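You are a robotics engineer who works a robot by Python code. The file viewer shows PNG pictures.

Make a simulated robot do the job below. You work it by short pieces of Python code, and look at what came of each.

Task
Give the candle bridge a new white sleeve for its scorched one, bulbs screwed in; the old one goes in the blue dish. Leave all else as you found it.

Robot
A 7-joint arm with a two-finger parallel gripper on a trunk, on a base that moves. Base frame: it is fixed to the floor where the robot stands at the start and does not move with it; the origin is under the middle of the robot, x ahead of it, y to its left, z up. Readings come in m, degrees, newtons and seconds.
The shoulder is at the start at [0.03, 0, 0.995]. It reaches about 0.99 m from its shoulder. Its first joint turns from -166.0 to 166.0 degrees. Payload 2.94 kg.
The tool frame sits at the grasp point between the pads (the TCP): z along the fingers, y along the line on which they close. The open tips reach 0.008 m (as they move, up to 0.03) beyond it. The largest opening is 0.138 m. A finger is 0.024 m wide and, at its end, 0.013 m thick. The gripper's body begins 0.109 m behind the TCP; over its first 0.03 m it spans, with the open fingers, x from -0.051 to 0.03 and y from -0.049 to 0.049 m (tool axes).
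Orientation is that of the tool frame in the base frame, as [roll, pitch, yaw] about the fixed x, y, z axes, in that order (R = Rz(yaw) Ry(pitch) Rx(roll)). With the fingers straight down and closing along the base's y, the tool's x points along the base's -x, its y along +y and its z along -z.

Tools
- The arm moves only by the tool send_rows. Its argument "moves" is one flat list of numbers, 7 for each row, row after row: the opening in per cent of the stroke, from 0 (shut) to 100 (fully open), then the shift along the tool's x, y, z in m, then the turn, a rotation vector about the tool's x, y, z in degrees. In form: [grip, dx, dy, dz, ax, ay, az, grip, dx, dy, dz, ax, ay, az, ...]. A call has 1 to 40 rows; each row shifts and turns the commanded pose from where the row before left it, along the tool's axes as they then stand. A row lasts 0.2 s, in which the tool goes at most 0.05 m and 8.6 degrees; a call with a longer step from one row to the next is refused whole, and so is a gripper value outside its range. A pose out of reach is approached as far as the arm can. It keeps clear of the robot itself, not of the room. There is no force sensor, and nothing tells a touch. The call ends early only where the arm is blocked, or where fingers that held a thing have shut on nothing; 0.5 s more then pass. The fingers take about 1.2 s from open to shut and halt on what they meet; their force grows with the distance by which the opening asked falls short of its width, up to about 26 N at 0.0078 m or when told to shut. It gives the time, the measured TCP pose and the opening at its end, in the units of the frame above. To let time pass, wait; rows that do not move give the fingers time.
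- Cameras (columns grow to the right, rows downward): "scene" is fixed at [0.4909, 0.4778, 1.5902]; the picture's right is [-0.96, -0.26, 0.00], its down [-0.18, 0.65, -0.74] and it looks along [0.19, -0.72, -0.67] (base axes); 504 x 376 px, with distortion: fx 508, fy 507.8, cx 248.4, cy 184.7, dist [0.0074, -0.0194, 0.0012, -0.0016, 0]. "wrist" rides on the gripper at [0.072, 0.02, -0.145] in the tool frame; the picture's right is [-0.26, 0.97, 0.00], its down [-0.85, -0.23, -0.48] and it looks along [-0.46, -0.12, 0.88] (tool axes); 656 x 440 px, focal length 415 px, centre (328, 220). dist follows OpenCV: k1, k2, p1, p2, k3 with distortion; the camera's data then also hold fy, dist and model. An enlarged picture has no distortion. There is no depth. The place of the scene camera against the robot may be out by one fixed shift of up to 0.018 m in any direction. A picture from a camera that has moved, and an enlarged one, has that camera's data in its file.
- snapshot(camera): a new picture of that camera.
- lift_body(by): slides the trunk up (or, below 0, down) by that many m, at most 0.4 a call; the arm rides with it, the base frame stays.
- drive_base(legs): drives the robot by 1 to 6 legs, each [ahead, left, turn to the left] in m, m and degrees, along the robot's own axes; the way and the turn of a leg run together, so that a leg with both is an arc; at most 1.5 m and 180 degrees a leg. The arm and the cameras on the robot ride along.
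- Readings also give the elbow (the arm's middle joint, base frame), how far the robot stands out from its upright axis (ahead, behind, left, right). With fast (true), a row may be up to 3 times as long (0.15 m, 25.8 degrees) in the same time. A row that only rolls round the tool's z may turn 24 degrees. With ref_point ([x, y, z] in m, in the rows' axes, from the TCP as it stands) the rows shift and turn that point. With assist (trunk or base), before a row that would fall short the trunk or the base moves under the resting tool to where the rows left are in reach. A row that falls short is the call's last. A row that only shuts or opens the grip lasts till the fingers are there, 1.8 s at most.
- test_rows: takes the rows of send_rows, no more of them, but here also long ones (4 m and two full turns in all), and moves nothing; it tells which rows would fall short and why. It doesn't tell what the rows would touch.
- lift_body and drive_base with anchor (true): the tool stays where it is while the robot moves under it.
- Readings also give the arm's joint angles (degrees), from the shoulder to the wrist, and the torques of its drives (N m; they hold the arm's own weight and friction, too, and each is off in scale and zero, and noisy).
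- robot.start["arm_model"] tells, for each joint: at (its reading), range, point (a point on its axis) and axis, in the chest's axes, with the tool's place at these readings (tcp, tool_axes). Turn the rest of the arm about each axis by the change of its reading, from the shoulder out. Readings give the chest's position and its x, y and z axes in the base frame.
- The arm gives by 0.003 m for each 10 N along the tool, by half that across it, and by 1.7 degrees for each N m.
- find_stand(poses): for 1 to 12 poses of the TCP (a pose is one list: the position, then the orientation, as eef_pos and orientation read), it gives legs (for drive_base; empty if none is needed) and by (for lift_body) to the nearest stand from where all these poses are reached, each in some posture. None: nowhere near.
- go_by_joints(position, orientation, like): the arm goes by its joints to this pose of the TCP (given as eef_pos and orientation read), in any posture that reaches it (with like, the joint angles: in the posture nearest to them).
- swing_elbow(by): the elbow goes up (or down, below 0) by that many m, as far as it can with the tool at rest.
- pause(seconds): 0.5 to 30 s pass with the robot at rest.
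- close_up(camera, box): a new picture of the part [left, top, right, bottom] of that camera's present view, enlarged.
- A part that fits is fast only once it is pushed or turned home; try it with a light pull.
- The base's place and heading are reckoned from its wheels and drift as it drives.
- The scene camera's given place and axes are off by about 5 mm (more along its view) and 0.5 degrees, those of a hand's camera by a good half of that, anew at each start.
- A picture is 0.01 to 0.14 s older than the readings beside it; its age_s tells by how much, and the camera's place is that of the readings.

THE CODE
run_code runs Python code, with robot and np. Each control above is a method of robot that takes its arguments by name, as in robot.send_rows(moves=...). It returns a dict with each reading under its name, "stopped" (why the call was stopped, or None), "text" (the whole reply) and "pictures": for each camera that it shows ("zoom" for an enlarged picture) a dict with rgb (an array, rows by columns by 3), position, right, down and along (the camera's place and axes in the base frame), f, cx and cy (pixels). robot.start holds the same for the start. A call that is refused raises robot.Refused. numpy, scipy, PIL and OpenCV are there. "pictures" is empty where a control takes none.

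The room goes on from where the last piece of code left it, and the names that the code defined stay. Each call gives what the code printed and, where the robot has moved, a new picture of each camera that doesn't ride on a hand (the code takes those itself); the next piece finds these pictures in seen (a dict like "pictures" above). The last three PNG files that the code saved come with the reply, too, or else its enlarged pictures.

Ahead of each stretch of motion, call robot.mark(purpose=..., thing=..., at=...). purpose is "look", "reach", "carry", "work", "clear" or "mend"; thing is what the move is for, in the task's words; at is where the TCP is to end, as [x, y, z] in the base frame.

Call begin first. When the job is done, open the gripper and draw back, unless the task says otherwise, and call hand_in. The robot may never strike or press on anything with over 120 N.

Request:
begin()

```text
The code runs in /workdir/runs/start0.
time_s: 0.0
eef_pos: [0.408, 0.1028, 1.1913]
orientation: [-180.0, 0.0, -179.9]
opening: 0.1379
joint angles: [4.5, 4.0, 21.6, 73.3, -1.5, 103.0, 16.7]
joint torques: [0.12, -10.53, 0.04, -7.68, 0.07, -0.06, -0.22]
elbow: [0.087, 0.0074, 1.3491]
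trunk travel left (down, up): [-0.215, 0.239]
robot x, y, heading: [-0.0012, -0.0034, -0.2]
stands out: [0.459, 0.283, 0.283, 0.283]
chest position: [0.0001, 0.0004, 0.9948]
chest axes: [[1.0, 0.0, 0.0], [0.0, 1.0, 0.0], [0.0, 0.0, 1.0]]
at 0 s; pictures: scene
```

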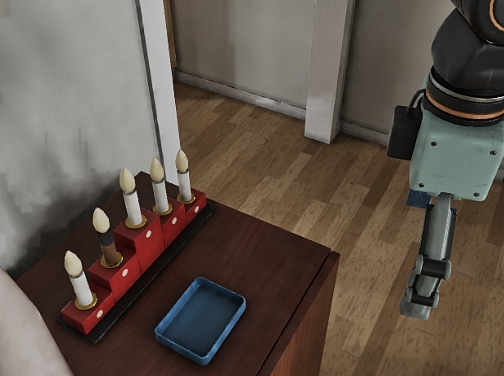

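```python
from PIL import Image
import json
print({k:v for k,v in robot.start.items() if k not in('pictures',)})
def save(p,name,s=1):
    im=Image.fromarray(p['rgb'].astype(np.uint8))
    if s!=1: im=im.resize((int(im.width*s),int(im.height*s)),Image.LANCZOS)
    im.save(name)
def info(p): return {k:(np.round(v,4).tolist() if k!='rgb' and not isinstance(v,str) else (v.shape if k=='rgb' else v)) for k,v in p.items()}
s=robot.snapshot(camera='scene'); sc0=s['pictures']['scene']; print(info(sc0))
w=robot.snapshot(camera='wrist'); w0=w['pictures']['wrist']; print(info(w0))
z=robot.close_up(camera='scene',box=[40,130,260,376]); z0=z['pictures']['zoom']; print(info(z0))
save(sc0,'a.png',2); save(w0,'b.png'); save(z0,'c.png')
```

```text
{'stopped': None, 'text': 'time_s: 0.0\neef_pos: [0.408, 0.1028, 1.1913]\norientation: [-180.0, 0.0, -179.9]\nopening: 0.1379\njoint angles: [4.5, 4.0, 21.6, 73.3, -1.5, 103.0, 16.7]\njoint torques: [0.12, -10.53, 0.04, -7.68, 0.07, -0.06, -0.22]\nelbow: [0.087, 0.0074, 1.3491]\ntrunk travel left (down, up): [-0.215, 0.239]\nrobot x, y, heading: [-0.0012, -0.0034, -0.2]\nstands out: [0.459, 0.283, 0.283, 0.283]\nchest position: [0.0001, 0.0004, 0.9948]\nchest axes: [[1.0, 0.0, 0.0], [0.0, 1.0, 0.0], [0.0, 0.0, 1.0]]', 'time_s': 0.0, 'eef_pos': [0.408, 0.1028, 1.1913], 'orientation': [-180.0, 0.0, -179.9], 'opening': 0.1379, 'joint angles': [4.5, 4.0, 21.6, 73.3, -1.5, 103.0, 16.7], 'joint torques': [0.12, -10.53, 0.04, -7.68, 0.07, -0.06, -0.22], 'elbow': [0.087, 0.0074, 1.3491], 'trunk travel left (down, up)': [-0.215, 0.239], 'robot x, y, heading': [-0.0012, -0.0034, -0.2], 'stands out': [0.459, 0.283, 0.283, 0.283], 'chest position': [0.0001, 0.0004, 0.9948], 'chest axes': [[1.0, 0.0, 0.0], [0.0, 1.0, 0.0], [0.0, 0.0, 1.0]], 'arm_model': {'at':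 [4.51, 4.04, 21.57, 73.29, -1.53, 102.95, 16.66], 'range': [[-164.0, 164.0], [-84.0, 118.0], [-147.0, 147.0], [2.0, 147.0], [-164.0, 164.0], [-115.0, 115.0], [-172.0, 172.0]], 'point': [[0.03, 0.0, -0.14], [0.03, 0.0, 0.0], [0.0376, -0.0006, 0.1077], [0.0879, 0.008, 0.3569], [0.1854, 0.0363, 0.4153], [0.4076, 0.1028, 0.4686], [0.4076, 0.1028, 0.3986]], 'axis': [[0.0, 0.0, -1.0], [0.0787, 0.9969, 0.0], [0.0703, -0.0055, 0.9975], [-0.2924, 0.9559, 0.0259], [0.9336, 0.2795, 0.224], [-0.2868, 0.958, -0.0001], [-0.0001, -0.0002, -1.0]], 'slides': [False, False, False, False, False, False, False], 'tcp': [0.4076, 0.1028, 0.1966], 'tool_axes': [[-1.0, 0.0, 0.0001], [0.0, 1.0, -0.0002], [-0.0001, -0.0002, -1.0]]}}
{'position': [0.4909, 0.4778, 1.5902], 'right': [-0.965, -0.2621, 0.0], 'down': [-0.1758, 0.6474, -0.7416], 'along': [0.1944, -0.7157, -0.6708], 'f': 508.0, 'cx': 248.4, 'cy': 184.7, 'fy': 507.8, 'dist': [0.0074, -0.0194, 0.0012, -0.0016, 0.0], 'model': 'radial', 'age_s': 0.037, 'rgb': (376, 504, 3)}
{'position': [0.3347, 0.1221, 1.3351], 'right': [0.2627, 0.9649, 0.0002], 'down': [0.8489, -0.2313, 0.4752], 'along': [0.4585, -0.1246, -0.8799], 'f': 414.7, 'cx': 328.0, 'cy': 220.0, 'age_s': 0.048, 'rgb': (440, 656, 3)}
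{'position': [0.4909, 0.4778, 1.5902], 'right': [-0.965, -0.2621, 0.0], 'down': [-0.1758, 0.6474, -0.7416], 'along': [0.1944, -0.7157, -0.6708], 'f': 778.1, 'cx': 394.2, 'cy': 83.8, 'age_s': 0.037, 'rgb': (376, 504, 3)}
at 0 s; pictures: a.png, b.png, c.png
```

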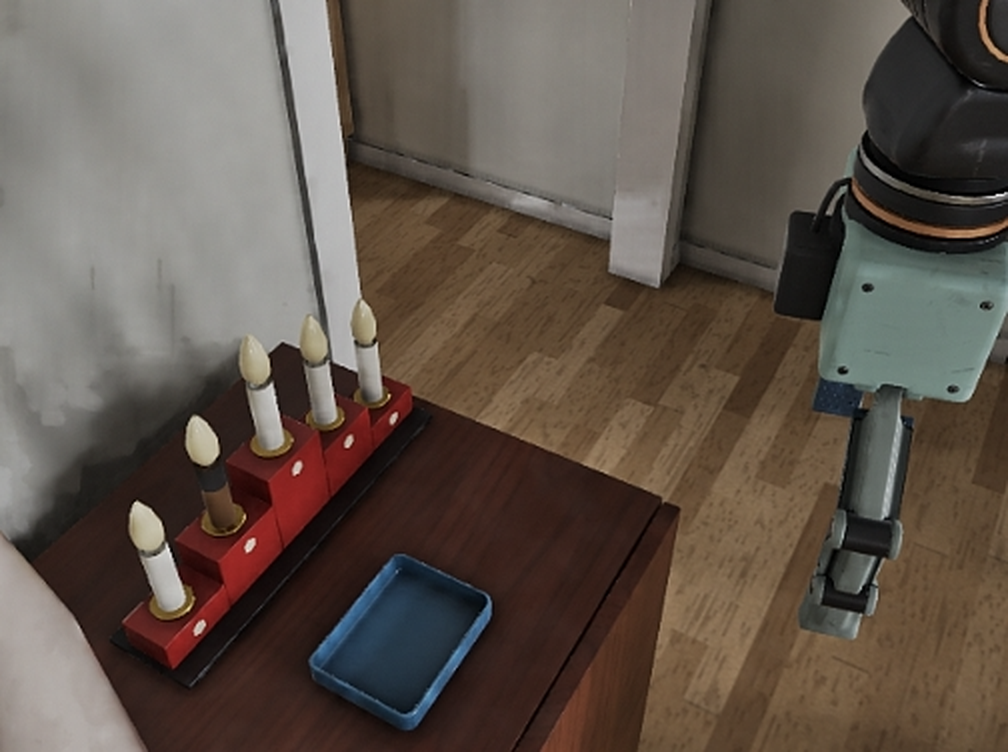

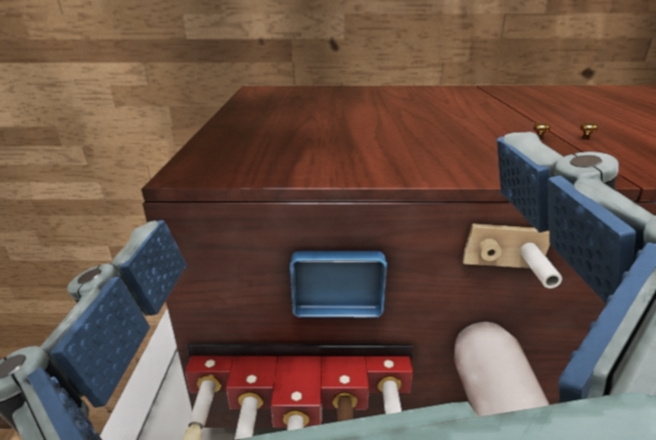

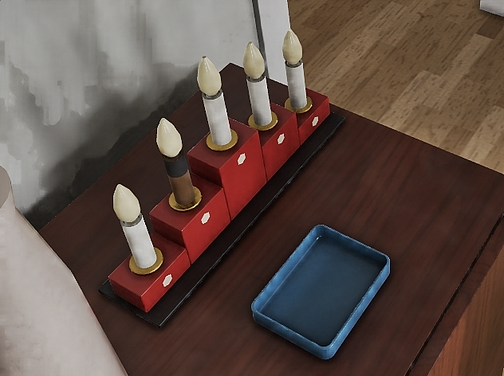

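```python
def zoom(cam,box,name,s=1.5,flip=False):
    p=robot.close_up(camera=cam,box=box)['pictures']['zoom']
    im=Image.fromarray(p['rgb'].astype(np.uint8))
    if s!=1: im=im.resize((int(im.width*s),int(im.height*s)),Image.LANCZOS)
    if flip: im=im.rotate(180)
    im.save(name); print(name,info(p)); return p
za=zoom('wrist',[450,205,590,299],'a.png')
zb=zoom('wrist',[270,330,434,440],'b.png')
zc=zoom('scene',[55,195,175,285],'c.png',2)
```

```text
a.png {'position': [0.3347, 0.1221, 1.3351], 'right': [0.2627, 0.9649, 0.0002], 'down': [0.8489, -0.2313, 0.4752], 'along': [0.4585, -0.1246, -0.8799], 'f': 1941.0, 'cx': -570.7, 'cy': 70.2, 'age_s': 0.048, 'rgb': (440, 656, 3)}
b.png {'position': [0.3347, 0.1221, 1.3351], 'right': [0.2627, 0.9649, 0.0002], 'down': [0.8489, -0.2313, 0.4752], 'along': [0.4585, -0.1246, -0.8799], 'f': 1658.7, 'cx': 232.0, 'cy': -440.0, 'age_s': 0.048, 'rgb': (440, 656, 3)}
c.png {'position': [0.4909, 0.4778, 1.5902], 'right': [-0.965, -0.2621, 0.0], 'down': [-0.1758, 0.6474, -0.7416], 'along': [0.1944, -0.7157, -0.6708], 'f': 2125.7, 'cx': 808.9, 'cy': -42.7, 'age_s': 0.037, 'rgb': (376, 504, 3)}
at 0 s; pictures: a.png, b.png, c.png
```

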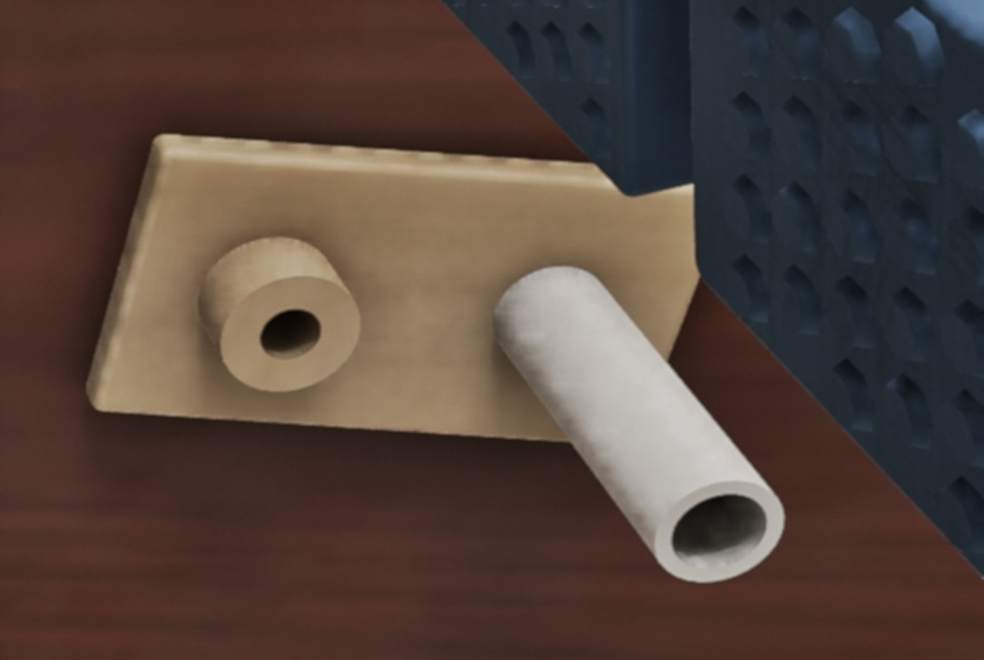

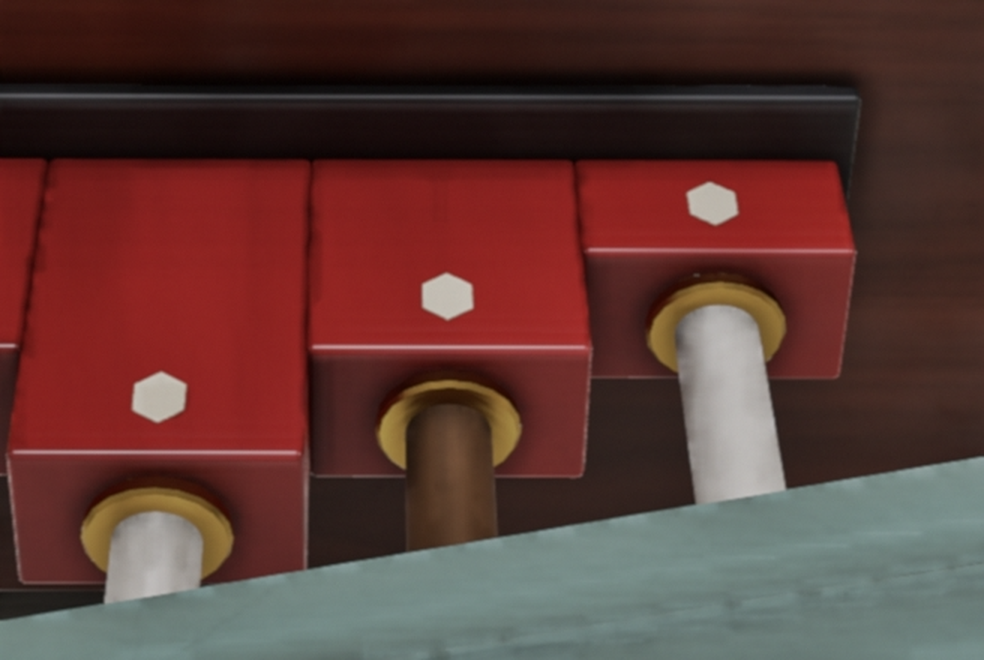

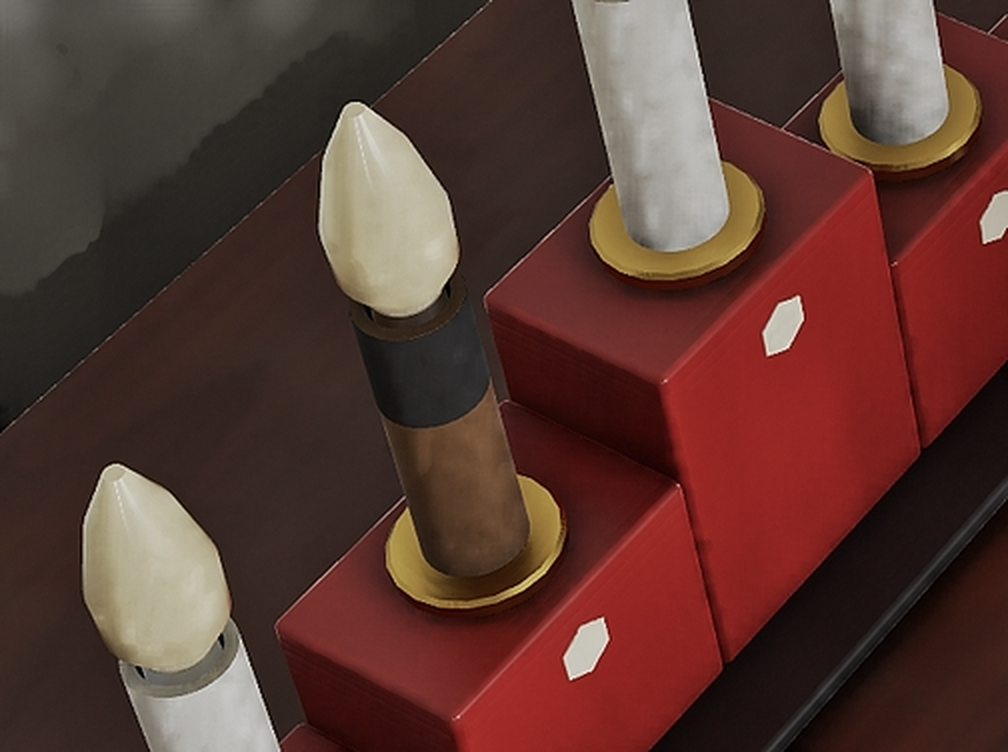

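```python
from scipy.spatial.transform import Rotation as Rot
import cv2
np.set_printoptions(precision=4,suppress=True)
def ray(p,u,v,s=1):
    u=u/s; v=v/s
    x=(u-p['cx'])/p['f']; y=(v-p['cy'])/p.get('fy',p['f'])
    if 'dist' in p:
        K=np.array([[p['f'],0,p['cx']],[0,p['fy'],p['cy']],[0,0,1]])
        x,y=cv2.undistortPoints(np.array([[[u,v]]],float),K,np.array(p['dist']))[0,0]
    d=np.array(p['along'])+x*np.array(p['right'])+y*np.array(p['down'])
    return np.array(p['position']),d/np.linalg.norm(d)
def tri(*rs):
    A=np.zeros((3,3));b=np.zeros(3)
    for o,d in rs:
        M=np.eye(3)-np.outer(d,d);A+=M;b+=M@o
    X=np.linalg.solve(A,b)
    return X,[round(float(np.linalg.norm(np.cross(X-o,d))),4) for o,d in rs]
def onz(r,z):
    o,d=r; return o+d*(z-o[2])/d[2]
def proj(p,X,s=1):
    d=np.array(X)-np.array(p['position']); zz=d@np.array(p['along'])
    return np.stack([(p['cx']+p['f']*(d@np.array(p['right']))/zz)*s,(p['cy']+p.get('fy',p['f'])*(d@np.array(p['down']))/zz)*s],-1)
prs={'dot2':((587,648),(447,296)),'dot3':((783,326),(160,397)),'c2a':((455,720),(590,346)),'c2b':((681,485),(311,346)),'c2c':((276,630),(584,476)),'c3a':((664,381),(305,452)),'c3b':((872,169),(10,452))}
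for k,(a,b) in prs.items(): print(k,*tri(ray(zc,*a,2),ray(zb,*b,1.5)))
print('table corner',*tri(ray(sc0,661,497,2),ray(w0,143,202)))
print('base corner',*tri(ray(sc0,190,686,2),ray(zb,860,96,1.5)))
zd=zoom('wrist',[270,235,410,329],'a.png')
ze=zoom('scene',[140,270,270,367],'b.png',2)
zf=zoom('scene',[105,140,225,230],'c.png',2)
```

```text
dot2 [0.8346 0.0112 0.8982] [0.0015, 0.0015]
dot3 [ 0.8173 -0.0573  0.9273] [0.0016, 0.0016]
c2a [0.8442 0.0446 0.9132] [0.0017, 0.0017]
c2b [ 0.8267 -0.0223  0.9128] [0.0019, 0.0019]
c2c [0.8892 0.0333 0.9139] [0.0009, 0.0009]
c3a [ 0.826  -0.0233  0.9437] [0.0022, 0.0022]
c3b [ 0.8096 -0.0915  0.9419] [0.0021, 0.0021]
table corner [ 0.5045 -0.1803  0.842 ] [0.0042, 0.0042]
base corner [0.841  0.1234 0.8537] [0.0018, 0.0018]
a.png {'position': [0.3347, 0.1221, 1.3351], 'right': [0.2627, 0.9649, 0.0002], 'down': [0.8489, -0.2313, 0.4752], 'along': [0.4585, -0.1246, -0.8799], 'f': 1941.0, 'cx': 271.8, 'cy': -70.2, 'age_s': 0.048, 'rgb': (440, 656, 3)}
b.png {'position': [0.4909, 0.4778, 1.5902], 'right': [-0.965, -0.2621, 0.0], 'down': [-0.1758, 0.6474, -0.7416], 'along': [0.1944, -0.7157, -0.6708], 'f': 1971.3, 'cx': 419.8, 'cy': -330.3, 'age_s': 0.037, 'rgb': (376, 504, 3)}
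c.png {'position': [0.4909, 0.4778, 1.5902], 'right': [-0.965, -0.2621, 0.0], 'down': [-0.1758, 0.6474, -0.7416], 'along': [0.1944, -0.7157, -0.6708], 'f': 2123.7, 'cx': 600.0, 'cy': 186.9, 'age_s': 0.037, 'rgb': (376, 504, 3)}
at 0 s; pictures: a.png, b.png, c.png
```

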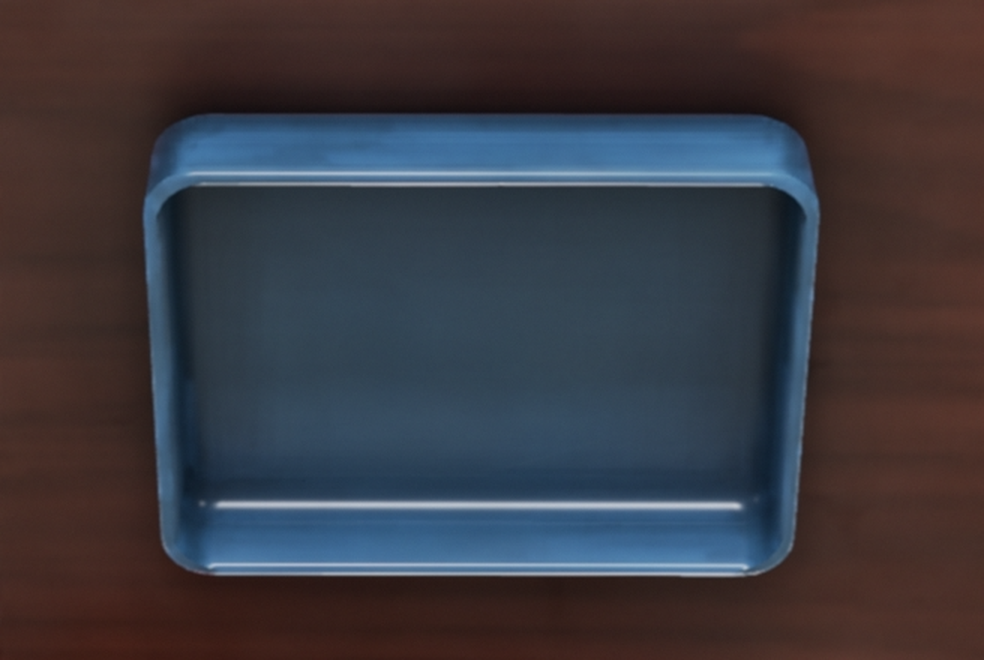

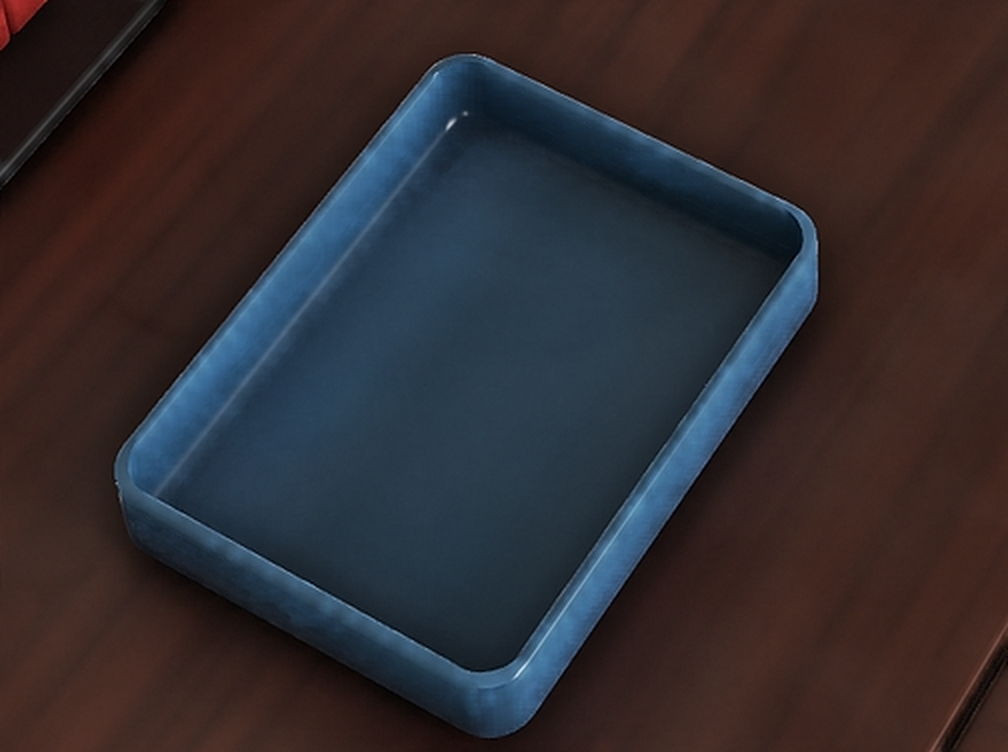

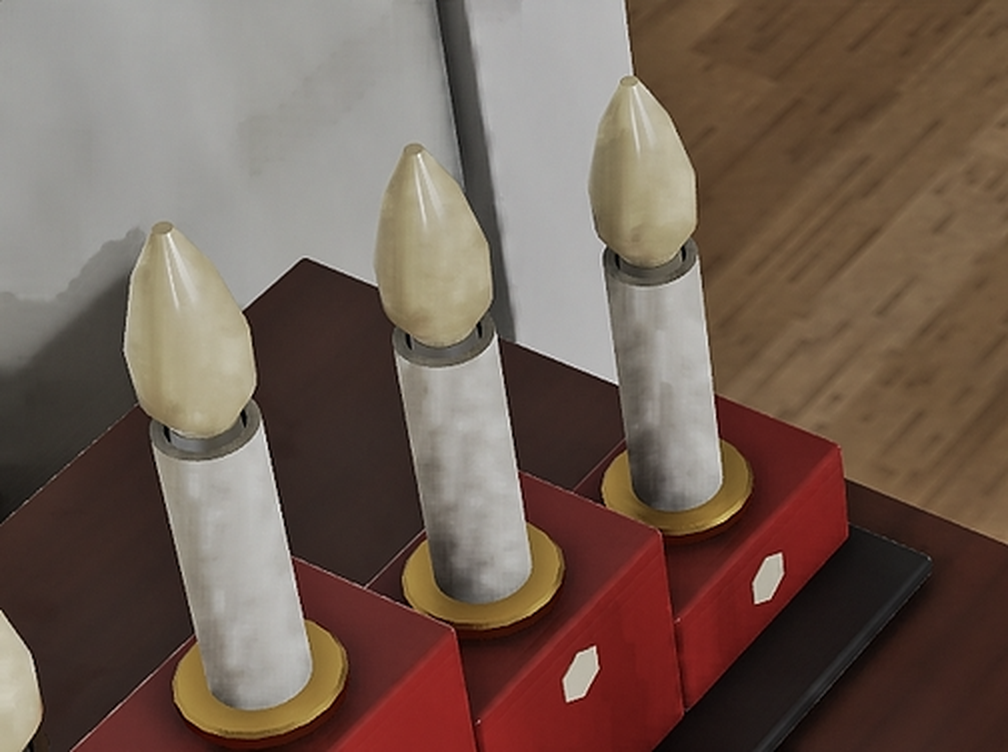

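```python
C=np.array([0.858,0.005,0.913])
def onaxis(r,xy):
    return tri(r,(np.array([xy[0],xy[1],0.]),np.array([0,0,1.])))
print('ring',onz(ray(zc,476,540,2),0.917), onz(ray(zb,449,428,1.5),0.917), tri(ray(zc,476,540,2),ray(zb,449,428,1.5)))
Cs=onz(ray(zc,476,540,2),0.917)
for n,uv in dict(tip=(357,108),wide=(388,236),top=(408,305),blk=(436,393)).items(): print(n,onaxis(ray(zc,*uv,2),Cs))
def dist_along(p,X): return (np.array(X)-p['position'])@np.array(p['along'])
print('bulb dia',140/2/zc['f']*dist_along(zc,[.858,.005,1.01]),'sleeve',116/2/zc['f']*dist_along(zc,[.858,.005,.99]))
T=0.845
print('stand corners',[onz(ray(za,*uv,1.5),T+0.008) for uv in [(160,150),(95,410),(570,441),(670,355)]])
print('sleeve base',onz(ray(za,550,312,1.5),T+0.008)); S=onz(ray(za,550,312,1.5),T+0.008)
print('sleeve top',onaxis(ray(za,719,531,1.5),S))
H=onz(ray(za,267,293,1.5),T+0.008); print('holder base',H,onaxis(ray(za,290,333,1.5),H))
print('dish',[onz(ray(zd,*uv,1.5),T+0.022) for uv in [(143,172),(822,172),(795,576),(162,576)]])
print('dish tri',tri(ray(zd,800,185,1.5),ray(ze,492,680,2)),tri(ray(zd,175,560,1.5),ray(ze,462,55,2)))
print('vase base front',onz(ray(w0,483,322),T), onz(ray(w0,456,350),T+.02),onz(ray(w0,514,340),T+.02))
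print('front edge',onz(ray(w0,143,190),T),onz(ray(w0,500,190),T))
print('back corner', onz(ray(sc0,286,343,2),T),onz(ray(sc0,30,563,2),T))
print('vase rays',ray(sc0,0,530,2),ray(sc0,150,750,2))
print(robot.start['arm_model'])
zg=zoom('wrist',[420,300,600,421],'a.png')
zh=zoom('scene',[0,240,150,376],'b.png',2)
zi=zoom('wrist',[150,330,314,440],'c.png')
```

```text
ring [0.8601 0.003  0.917 ] [0.8575 0.006  0.917 ] (array([0.8587, 0.0049, 0.9175]), [0.0015, 0.0015])
tip (array([0.86  , 0.0029, 1.0402]), [0.0002, 0.0002])
wide (array([0.8603, 0.0031, 1.0065]), [0.0002, 0.0002])
top (array([0.8602, 0.0031, 0.9873]), [0.0002, 0.0002])
blk (array([0.86  , 0.0029, 0.9617]), [0.0001, 0.0001])
bulb dia 0.026309533424283767 sleeve 0.02216538499317872
stand corners [array([0.6459, 0.2373, 0.853 ]), array([0.7024, 0.2187, 0.853 ]), array([0.735 , 0.3099, 0.853 ]), array([0.7191, 0.3297, 0.853 ])]
sleeve base [0.7026 0.3073 0.853 ]
sleeve top (array([0.7027, 0.307 , 0.9235]), [0.0003, 0.0003])
holder base [0.6836 0.2542 0.853 ] (array([0.6837, 0.254 , 0.867 ]), [0.0002, 0.0002])
dish [array([ 0.6238, -0.0093,  0.867 ]), array([0.6582, 0.1169, 0.867 ]), array([0.7562, 0.0914, 0.867 ]), array([ 0.7214, -0.0363,  0.867 ])]
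dish tri (array([0.6607, 0.1108, 0.8693]), [0.0024, 0.0024]) (array([ 0.7178, -0.0332,  0.8694]), [0.0018, 0.0018])
vase base front [0.8264 0.2372 0.845 ] [0.8529 0.1869 0.865 ] [0.8553 0.2749 0.865 ]
front edge [ 0.4847 -0.1664  0.845 ] [0.606  0.2788 0.845 ]
back corner [ 0.9472 -0.298   0.845 ] [1.0445 0.0437 0.845 ]
vase rays (array([0.4909, 0.4778, 1.5902]), array([ 0.567 , -0.4326, -0.701 ])) (array([0.4909, 0.4778, 1.5902]), array([ 0.4078, -0.3435, -0.846 ]))
{'at': [4.51, 4.04, 21.57, 73.29, -1.53, 102.95, 16.66], 'range': [[-164.0, 164.0], [-84.0, 118.0], [-147.0, 147.0], [2.0, 147.0], [-164.0, 164.0], [-115.0, 115.0], [-172.0, 172.0]], 'point': [[0.03, 0.0, -0.14], [0.03, 0.0, 0.0], [0.0376, -0.0006, 0.1077], [0.0879, 0.008, 0.3569], [0.1854, 0.0363, 0.4153], [0.4076, 0.1028, 0.4686], [0.4076, 0.1028, 0.3986]], 'axis': [[0.0, 0.0, -1.0], [0.0787, 0.9969, 0.0], [0.0703, -0.0055, 0.9975], [-0.2924, 0.9559, 0.0259], [0.9336, 0.2795, 0.224], [-0.2868, 0.958, -0.0001], [-0.0001, -0.0002, -1.0]], 'slides': [False, False, False, False, False, False, False], 'tcp': [0.4076, 0.1028, 0.1966], 'tool_axes': [[-1.0, 0.0, 0.0001], [0.0, 1.0, -0.0002], [-0.0001, -0.0002, -1.0]]}
a.png {'position': [0.3347, 0.1221, 1.3351], 'right': [0.2627, 0.9649, 0.0002], 'down': [0.8489, -0.2313, 0.4752], 'along': [0.4585, -0.1246, -0.8799], 'f': 1507.9, 'cx': -333.8, 'cy': -290.9, 'age_s': 0.048, 'rgb': (440, 656, 3)}
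b.png {'position': [0.4909, 0.4778, 1.5902], 'right': [-0.965, -0.2621, 0.0], 'down': [-0.1758, 0.6474, -0.7416], 'along': [0.1944, -0.7157, -0.6708], 'f': 1407.8, 'cx': 713.4, 'cy': -152.5, 'age_s': 0.037, 'rgb': (376, 504, 3)}
c.png {'position': [0.3347, 0.1221, 1.3351], 'right': [0.2627, 0.9649, 0.0002], 'down': [0.8489, -0.2313, 0.4752], 'along': [0.4585, -0.1246, -0.8799], 'f': 1658.7, 'cx': 712.0, 'cy': -440.0, 'age_s': 0.048, 'rgb': (440, 656, 3)}
at 0 s; pictures: a.png, b.png, c.png
```

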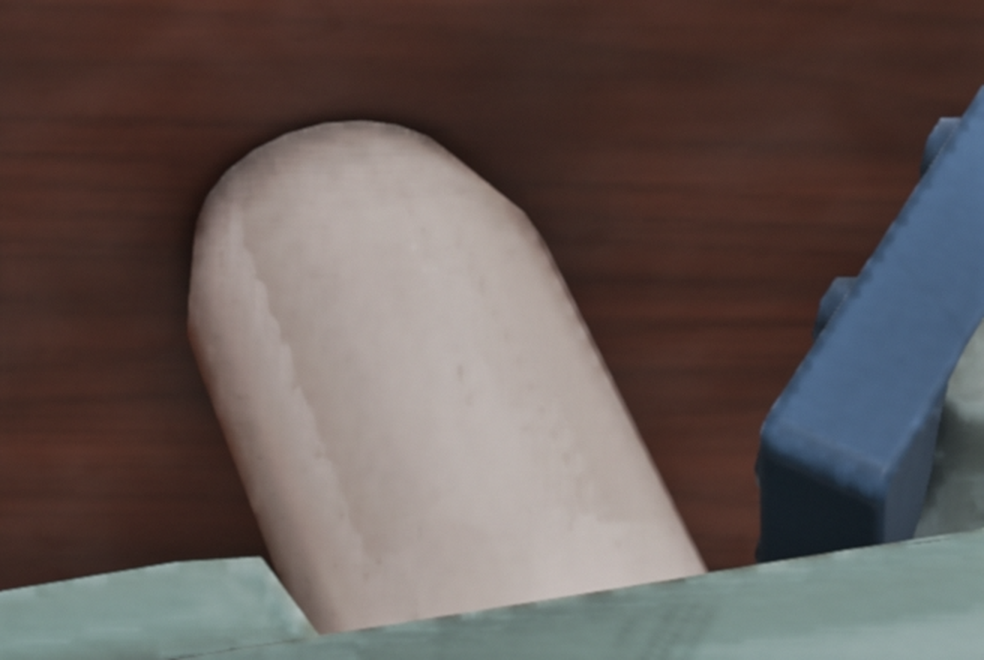

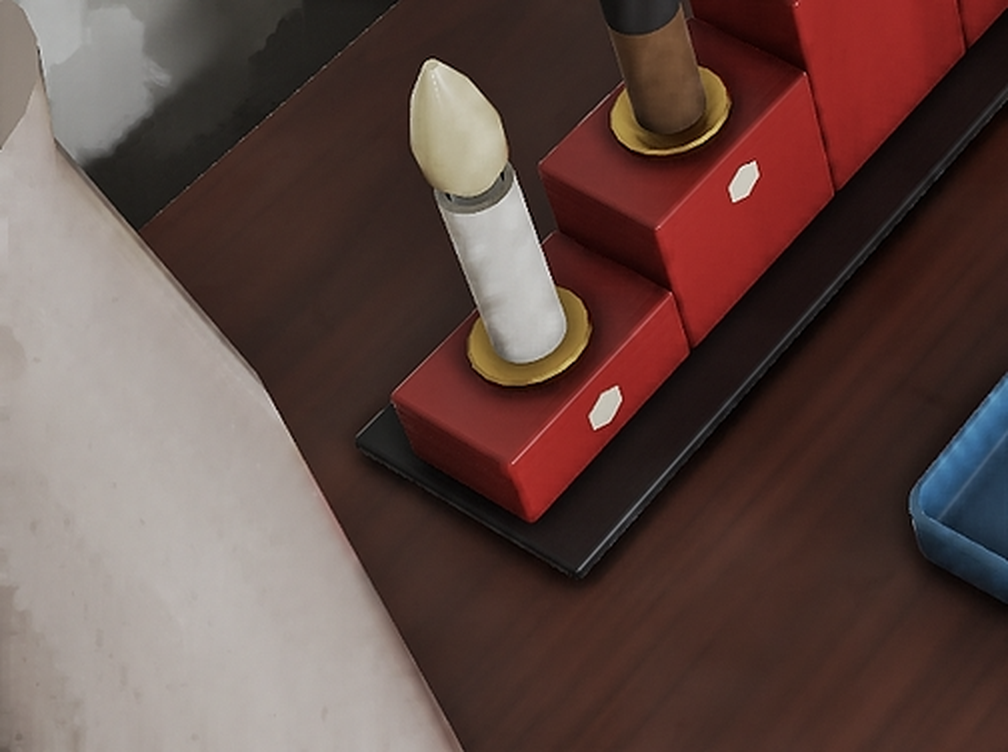

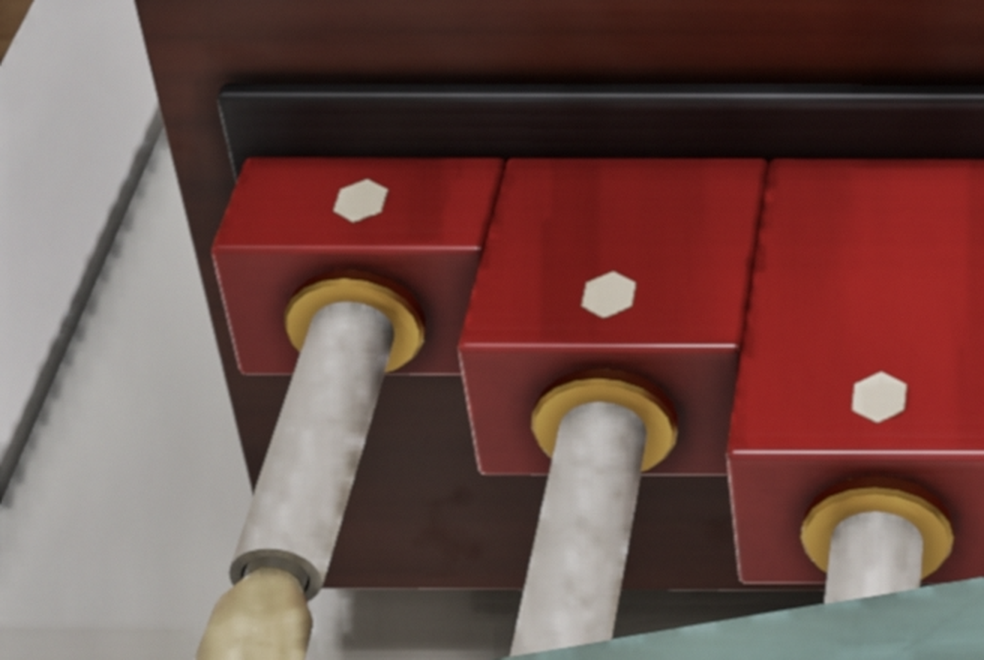

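```python
poses=[[0.8587,0.005,1.025,180,0,180],[0.8587,0.005,1.12,180,0,180],[0.8587,0.005,0.99,180,0,180],[0.684,0.254,0.905,180,0,180],[0.703,0.307,0.93,180,0,180],[0.69,0.04,0.92,180,0,180]]
print(robot.find_stand(poses=poses)['text'])
AM=robot.start['arm_model']
def fk(q,chest):
    R=np.eye(3);p=np.zeros(3);pts=[]
    for i in range(7):
        a=np.array(AM['axis'][i]);c=np.array(AM['point'][i])
        pts.append(R@c+p+chest)
        Ri=Rot.from_rotvec(a/np.linalg.norm(a)*np.radians(q[i]-AM['at'][i])).as_matrix()
        p=p+R@(c-Ri@c);R=R@Ri
    return R@np.array(AM['tcp'])+p+chest, R@np.array(AM['tool_axes']).T, pts
from scipy.optimize import least_squares
def RPY(o): return Rot.from_euler('xyz',o,degrees=True).as_matrix()
lo,hi=np.array(AM['range']).T
def ik(P,R,chest,q0):
    def f(q):
        p,r,_=fk(q,chest)
        return np.r_[(p-P)*100,Rot.from_matrix(r.T@R).as_rotvec()*30,(q-q0)*2e-4]
    s=least_squares(f,np.clip(q0,lo+.1,hi-.1),bounds=(lo,hi)); return s.x,np.linalg.norm(s.fun[:6])
q0=np.array(AM['at'])
for ch in ([0.18,0,1.195],[0.2,0.08,1.195],[0.2,0.08,1.145]):
    print(ch)
    for p in poses:
        q,e=ik(np.array(p[:3]),RPY(p[3:]),np.array(ch),q0); print(np.round(q),round(e,3))
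print('vase top',onaxis(ray(zh,-50,70,2),(0.865,0.23)))
print('floor seen',[onz(ray(w0,*uv),0) for uv in [(0,0),(656,0),(243,86),(656,86)]])
```

```text
legs: [[0.225, 0.075, 0.0]]
by: 0.2
[0.18, 0, 1.195]
[  6.  54.  14.  57. -12.  71.   6.] 0.0
[  6.  50.  15.  47. -11.  83.   5.] 0.0
[  6.  56.  14.  59. -12.  67.   7.] 0.0
[-20.  47.  12.  93. -13.  41.  38.] 0.0
[-23.  50.  13.  82. -13.  50.  41.] 0.0
[  5.  39.  13. 106. -14.  36.  16.] 0.0
[0.2, 0.08, 1.195]
[ 14.  51.  14.  63. -12.  68.  -1.] 0.0
[ 14.  47.  15.  54. -11.  80.  -2.] 0.0
[ 14.  53.  14.  65. -12.  64.  -0.] 0.0
[-12.  41.  12. 105. -13.  35.  32.] 0.0
[-16.  43.  13.  96. -13.  43.  36.] 0.0
[ 16.  37.  13. 110. -14.  34.   7.] 0.0
[0.2, 0.08, 1.145]
[ 14.  48.  14.  59. -11.  74.  -1.] 0.0
[ 13.  46.  15.  46. -11.  88.  -2.] 0.0
[ 14.  50.  14.  62. -12.  70.  -1.] 0.0
[ -9.  36.  15. 105. -13.  41.  31.] 0.0
[-14.  38.  16.  96. -13.  48.  35.] 0.0
[ 17.  31.  14. 110. -11.  40.   5.] 0.0
vase top (array([0.8593, 0.2221, 1.178 ]), [0.0097, 0.0097])
floor seen [array([ 0.0993, -0.7801,  0.    ]), array([0.5894, 1.0201, 0.    ]), array([ 0.5031, -0.1978,  0.    ]), array([0.8412, 1.0438, 0.    ])]
at 0 s; pictures: scene
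```

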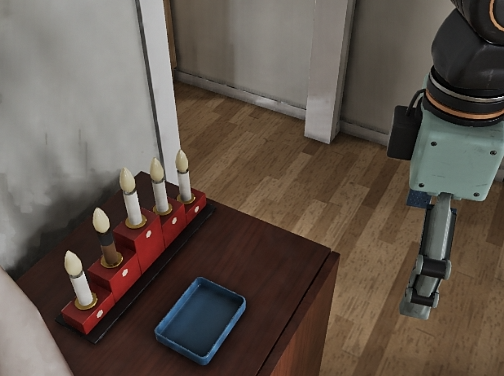

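```python
robot.mark(purpose='reach',thing='bulb of the scorched candle',at=[0.858,0.005,1.025])
r=robot.drive_base(legs=[[0.2,0.06,0]]); print(r['text'])
r=robot.lift_body(by=0.18,anchor=True); print(r['text'])
w1=robot.snapshot(camera='wrist')['pictures']['wrist']; save(w1,'a.png',1.5); print(info(w1))
```

```text
time_s: 1.8
eef_pos: [0.6053, 0.1638, 1.1916]
orientation: [-180.0, 0.0, -179.9]
opening: 0.1379
joint angles: [4.5, 4.1, 21.6, 73.3, -1.5, 103.0, 16.7]
joint torques: [0.41, -10.94, -0.37, -7.47, 0.07, -0.12, -0.26]
elbow: [0.2865, 0.0696, 1.3523]
trunk travel left (down, up): [-0.215, 0.239]
robot x, y, heading: [0.1944, 0.0611, -0.3]
stands out: [0.459, 0.283, 0.283, 0.283]
chest position: [0.198, 0.0615, 0.994]
chest axes: [[1.0, -0.0001, -0.0001], [0.0001, 1.0, -0.0001], [0.0001, 0.0001, 1.0]]
time_s: 4.9
eef_pos: [0.6065, 0.1651, 1.1904]
orientation: [-180.0, 0.0, -179.9]
opening: 0.1379
joint angles: [2.6, 2.2, 18.4, 104.8, -0.7, 73.2, 15.9]
joint torques: [0.56, -11.18, -0.18, -8.01, 0.02, 0.01, -0.17]
elbow: [0.2745, 0.0731, 1.5308]
trunk travel left (down, up): [-0.395, 0.059]
robot x, y, heading: [0.1976, 0.0564, 0.2]
stands out: [0.459, 0.283, 0.283, 0.283]
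chest position: [0.1989, 0.0616, 1.172]
chest axes: [[1.0, -0.0001, 0.0001], [0.0001, 1.0, -0.0002], [-0.0001, 0.0002, 1.0]]
{'position': [0.5354, 0.1839, 1.3341], 'right': [0.2628, 0.9648, 0.0016], 'down': [0.8485, -0.232, 0.4757], 'along': [0.4593, -0.1236, -0.8796], 'f': 414.7, 'cx': 328.0, 'cy': 220.0, 'age_s': 0.036, 'rgb': (440, 656, 3)}
at 5 s; pictures: scene, a.png
```

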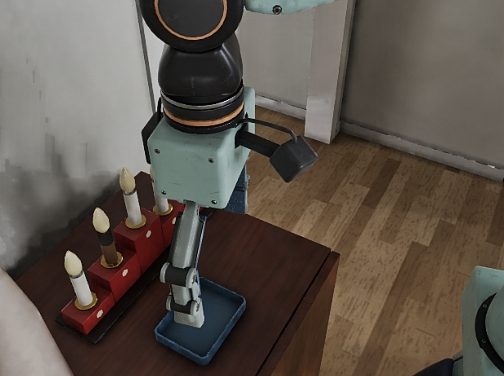

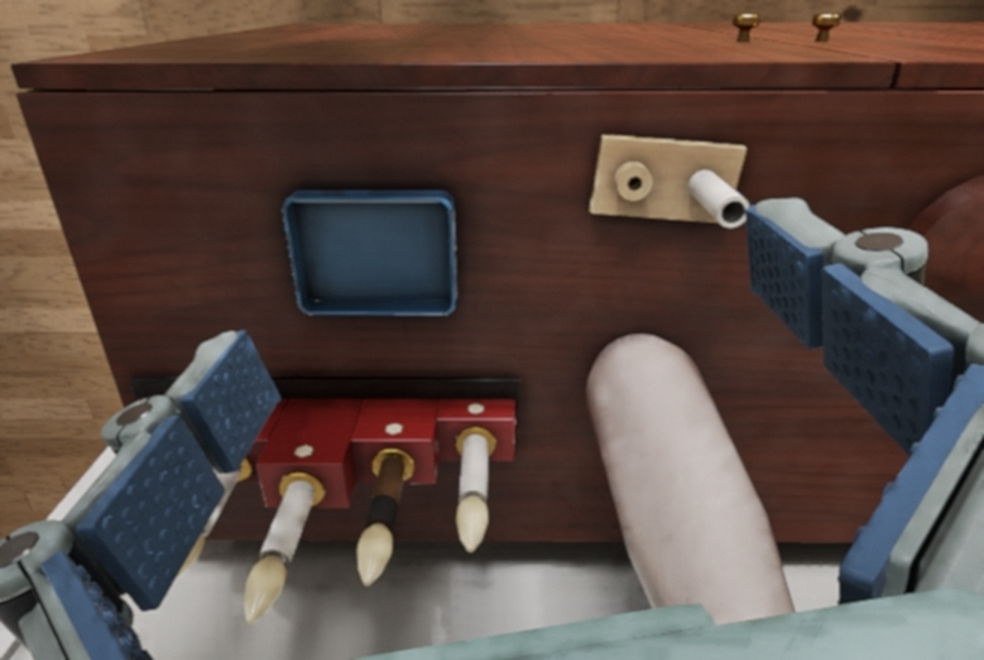

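```python
z1a=zoom('wrist',[385,80,505,160],'a.png')
z1b=zoom('wrist',[165,260,375,401],'b.png')
z1c=zoom('wrist',[480,120,620,214],'c.png')
```

```text
a.png {'position': [0.5354, 0.1839, 1.3341], 'right': [0.2628, 0.9648, 0.0016], 'down': [0.8485, -0.232, 0.4757], 'along': [0.4593, -0.1236, -0.8796], 'f': 2266.8, 'cx': -311.6, 'cy': 766.7, 'age_s': 0.036, 'rgb': (440, 656, 3)}
b.png {'position': [0.5354, 0.1839, 1.3341], 'right': [0.2628, 0.9648, 0.0016], 'down': [0.8485, -0.232, 0.4757], 'along': [0.4593, -0.1236, -0.8796], 'f': 1294.0, 'cx': 509.0, 'cy': -124.8, 'age_s': 0.036, 'rgb': (440, 656, 3)}
c.png {'position': [0.5354, 0.1839, 1.3341], 'right': [0.2628, 0.9648, 0.0016], 'down': [0.8485, -0.232, 0.4757], 'along': [0.4593, -0.1236, -0.8796], 'f': 1941.0, 'cx': -711.1, 'cy': 468.1, 'age_s': 0.036, 'rgb': (440, 656, 3)}
at 5 s; pictures: a.png, b.png, c.png
```

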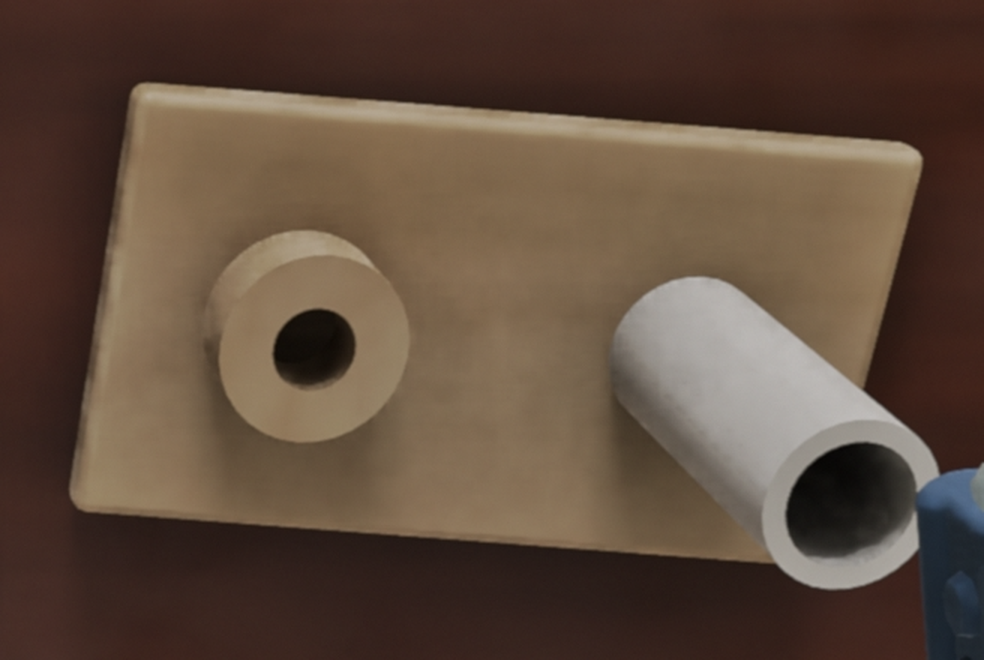

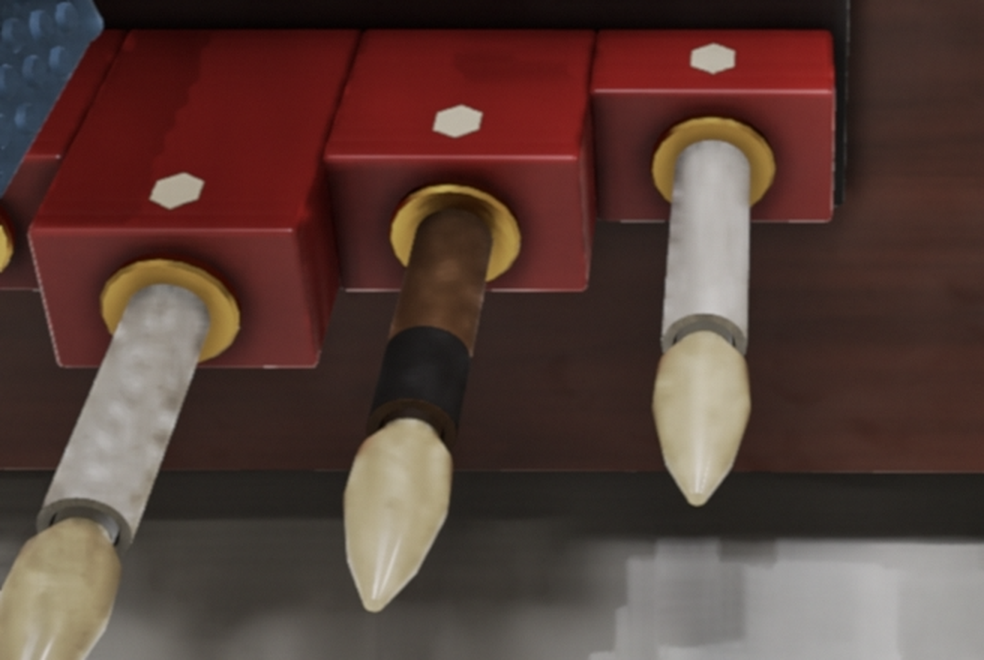

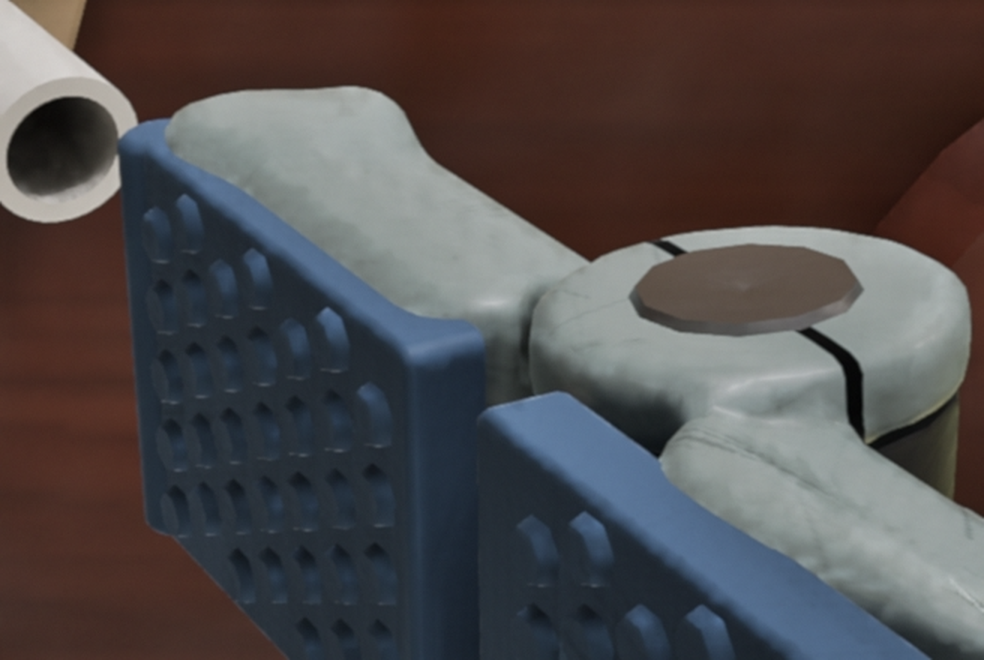

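```python
print('dot2',*tri(ray(zb,447,296,1.5),ray(z1b,457.5,121,1.5)))
print('dot3',*tri(ray(zb,160,397,1.5),ray(z1b,177,191,1.5)))
print('dot1',*tri(ray(zb,712,203,1.5),ray(z1b,713,58,1.5)))
print('ring',*tri(ray(zb,449,428,1.5),ray(z1b,456,237,1.5)))
print('hole',*tri(ray(za,290,333,1.5),ray(z1a,314,348,1.5)))
print('sleeve top',*tri(ray(za,719,531,1.5),ray(z1a,852,504,1.5)))
print('tip scene+w1',*tri(ray(zc,357,108,2),ray(z1b,374,604,1.5)))
print('dot2 scene+w1',*tri(ray(zc,587,648,2),ray(z1b,457.5,121,1.5)))
Cw=tri(ray(zb,449,428,1.5),ray(z1b,456,237,1.5))[0]
print('tip',onaxis(ray(z1b,374,604,1.5),Cw))
print('hole dia',83/1.5/z1a['f']*dist_along(z1a,[.684,.254,.867]),'boss',191/1.5/z1a['f']*dist_along(z1a,[.684,.254,.867]))
print('sleeve', 131/1.5/z1a['f']*dist_along(z1a,[.703,.307,.9235]),179/1.5/z1a['f']*dist_along(z1a,[.703,.307,.9235]))
print(robot.test_rows(moves=[40,0.25,0.16,0.08,0,0,0])['text'])
```

```text
dot2 [0.8396 0.0114 0.8919] [0.0006, 0.0006]
dot3 [ 0.821  -0.0575  0.9222] [0.0005, 0.0005]
dot1 [0.8586 0.0805 0.8613] [0.0007, 0.0007]
ring [0.8649 0.0048 0.9107] [0.0005, 0.0005]
hole [0.6881 0.2562 0.8609] [0.0007, 0.0007]
sleeve top [0.7069 0.3096 0.9188] [0.0007, 0.0007]
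tip scene+w1 [0.8561 0.0077 1.0435] [0.0017, 0.0017]
dot2 scene+w1 [0.8294 0.0175 0.9083] [0.0014, 0.0014]
tip (array([0.8646, 0.0043, 1.0342]), [0.0005, 0.0005])
hole dia 0.011483809405329101 boss 0.02642659754720311
sleeve 0.01629418083642139 0.022264567707781895
every row is in reach
at 5 s; pictures: scene
```

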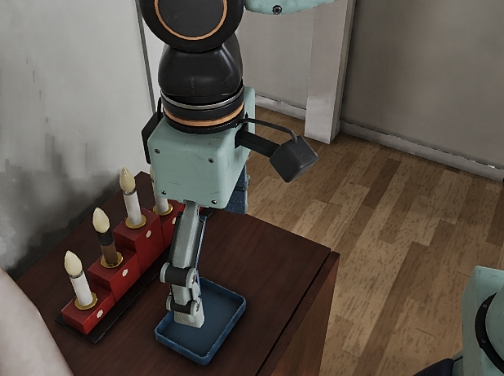

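```python
def Ryaw(y): return RPY([180,0,y])
cmdP=np.array(r['eef_pos']); cmdR=RPY(r['orientation']); cmdG=100.; last=r
def rows_for(wps,P=None,R=None):
    P=cmdP.copy() if P is None else P; R=cmdR.copy() if R is None else R; out=[]
    for g,p,Rn in wps:
        d=R.T@(np.array(p)-P); a=np.degrees(Rot.from_matrix(R.T@Rn).as_rotvec())
        d[np.abs(d)<1e-7]=0; a[np.abs(a)<1e-5]=0
        out+= [float(g),*d.tolist(),*a.tolist()]; P=np.array(p,float); R=Rn
    return out,P,R
def send(wps,**kw):
    global cmdP,cmdR,cmdG,last
    m,P,R=rows_for(wps)
    r=robot.send_rows(moves=m,**kw); cmdP,cmdR,cmdG=P,R,wps[-1][0]; last=r
    print('t',r['time_s'],'stop',r['stopped'],'pos',r['eef_pos'],'err mm',np.round((np.array(r['eef_pos'])-cmdP)*1e3,1),'ori',r['orientation'],'open',r['opening'],'\n q',r['joint angles'],'tq',r['joint torques'])
    return r
def line(P1,R1=None,g=None,n=None,P0=None,R0=None,g0=None,step=0.035,astep=8.0,rv=None):
    P0=cmdP if P0 is None else np.array(P0,float); R0=cmdR if R0 is None else R0; g0=cmdG if g0 is None else g0
    R1=R0 if R1 is None else R1; g=g0 if g is None else g; P1=np.array(P1,float)
    if rv is None: rv=Rot.from_matrix(R0.T@R1).as_rotvec()
    if n is None: n=max(1,int(np.ceil(max(np.linalg.norm(P1-P0)/step,np.degrees(np.linalg.norm(rv))/astep))))
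    return [(g0+(g-g0)*s,P0+(P1-P0)*s,R0@Rot.from_rotvec(rv*s).as_matrix()) for s in np.arange(1,n+1)/n]
def wsnap(name='a.png',s=1.5):
    p=robot.snapshot(camera='wrist')['pictures']['wrist']; save(p,name,s); return p
r1=r
robot.mark(purpose='reach',thing='bulb of the scorched candle',at=[0.862,0.005,1.025])
r2=send(line([0.745,0.075,1.155],Ryaw(92),g=60))
print(r2['text']); print(r2['pictures'].keys())
w2=wsnap()
```

```text
t 7.9 stop None pos [0.7434, 0.0743, 1.1549] err mm [-1.6 -0.7 -0.1] ori [179.7, 0.1, 91.9] open 0.0822 
 q [3.5, 22.8, 6.7, 84.0, -2.8, 73.2, 91.6] tq [0.18, -17.61, 0.02, -7.65, -0.01, -0.18, -0.26]
time_s: 7.9
eef_pos: [0.7434, 0.0743, 1.1549]
orientation: [179.7, 0.1, 91.9]
opening: 0.0822
joint angles: [3.5, 22.8, 6.7, 84.0, -2.8, 73.2, 91.6]
joint torques: [0.18, -17.61, 0.02, -7.65, -0.01, -0.18, -0.26]
elbow: [0.4014, 0.055, 1.4929]
joints allow a turn about the tool's z of: [90.0, -300.0]
trunk travel left (down, up): [-0.395, 0.059]
robot x, y, heading: [0.1976, 0.0564, 0.2]
stands out: [0.61, 0.283, 0.283, 0.283]
chest position: [0.1981, 0.0613, 1.1755]
chest axes: [[1.0, -0.0001, 0.0], [0.0001, 1.0, 0.0001], [0.0, -0.0001, 1.0]]
dict_keys([])
at 8 s; pictures: scene, a.png
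```

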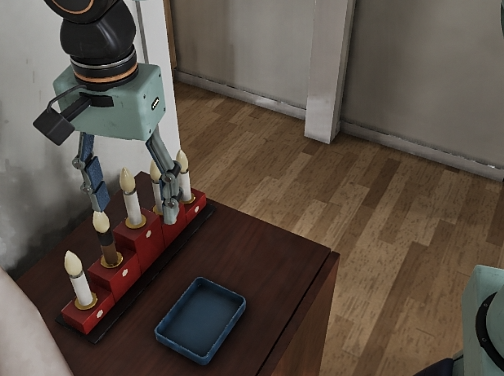

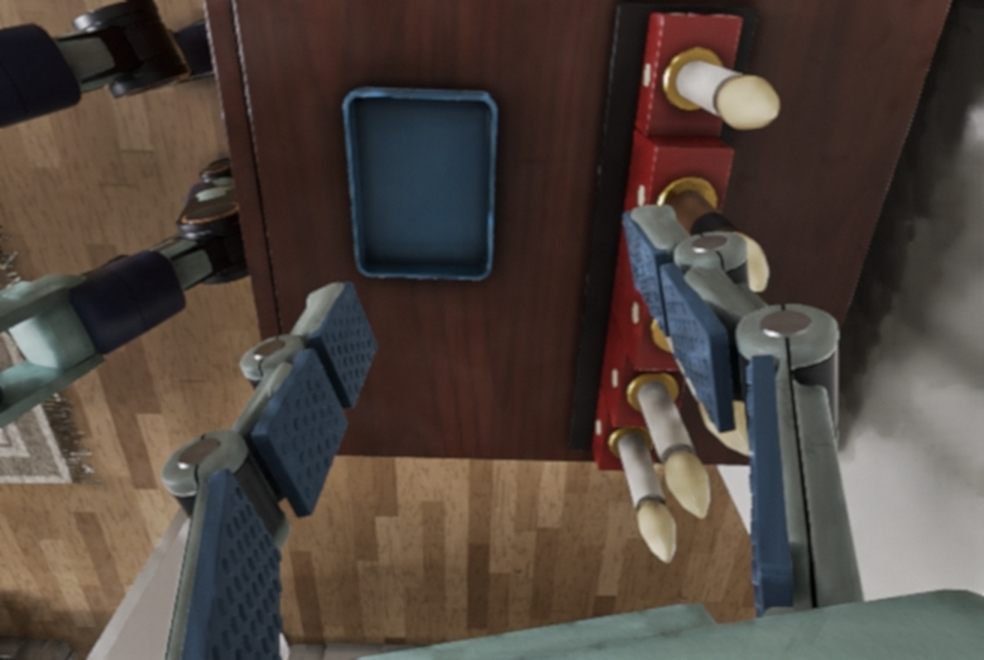

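```python
z2a=zoom('wrist',[390,0,554,110],'a.png')
z2b=zoom('wrist',[360,240,570,381],'b.png')
z2c=zoom('scene',[40,100,220,234],'c.png',2)
```

```text
a.png {'position': [0.7621, 0.147, 1.2979], 'right': [0.973, -0.2306, 0.0047], 'down': [-0.2049, -0.855, 0.4765], 'along': [-0.1059, -0.4646, -0.8792], 'f': 1658.7, 'cx': -248.0, 'cy': 880.0, 'age_s': 0.039, 'rgb': (440, 656, 3)}
b.png {'position': [0.7621, 0.147, 1.2979], 'right': [0.973, -0.2306, 0.0047], 'down': [-0.2049, -0.855, 0.4765], 'along': [-0.1059, -0.4646, -0.8792], 'f': 1294.0, 'cx': -99.5, 'cy': -62.4, 'age_s': 0.039, 'rgb': (440, 656, 3)}
c.png {'position': [0.4909, 0.4778, 1.5902], 'right': [-0.965, -0.2621, 0.0], 'down': [-0.1758, 0.6474, -0.7416], 'along': [0.1944, -0.7157, -0.6708], 'f': 1425.7, 'cx': 583.5, 'cy': 237.9, 'age_s': 0.027, 'rgb': (376, 504, 3)}
at 8 s; pictures: a.png, b.png, c.png
```

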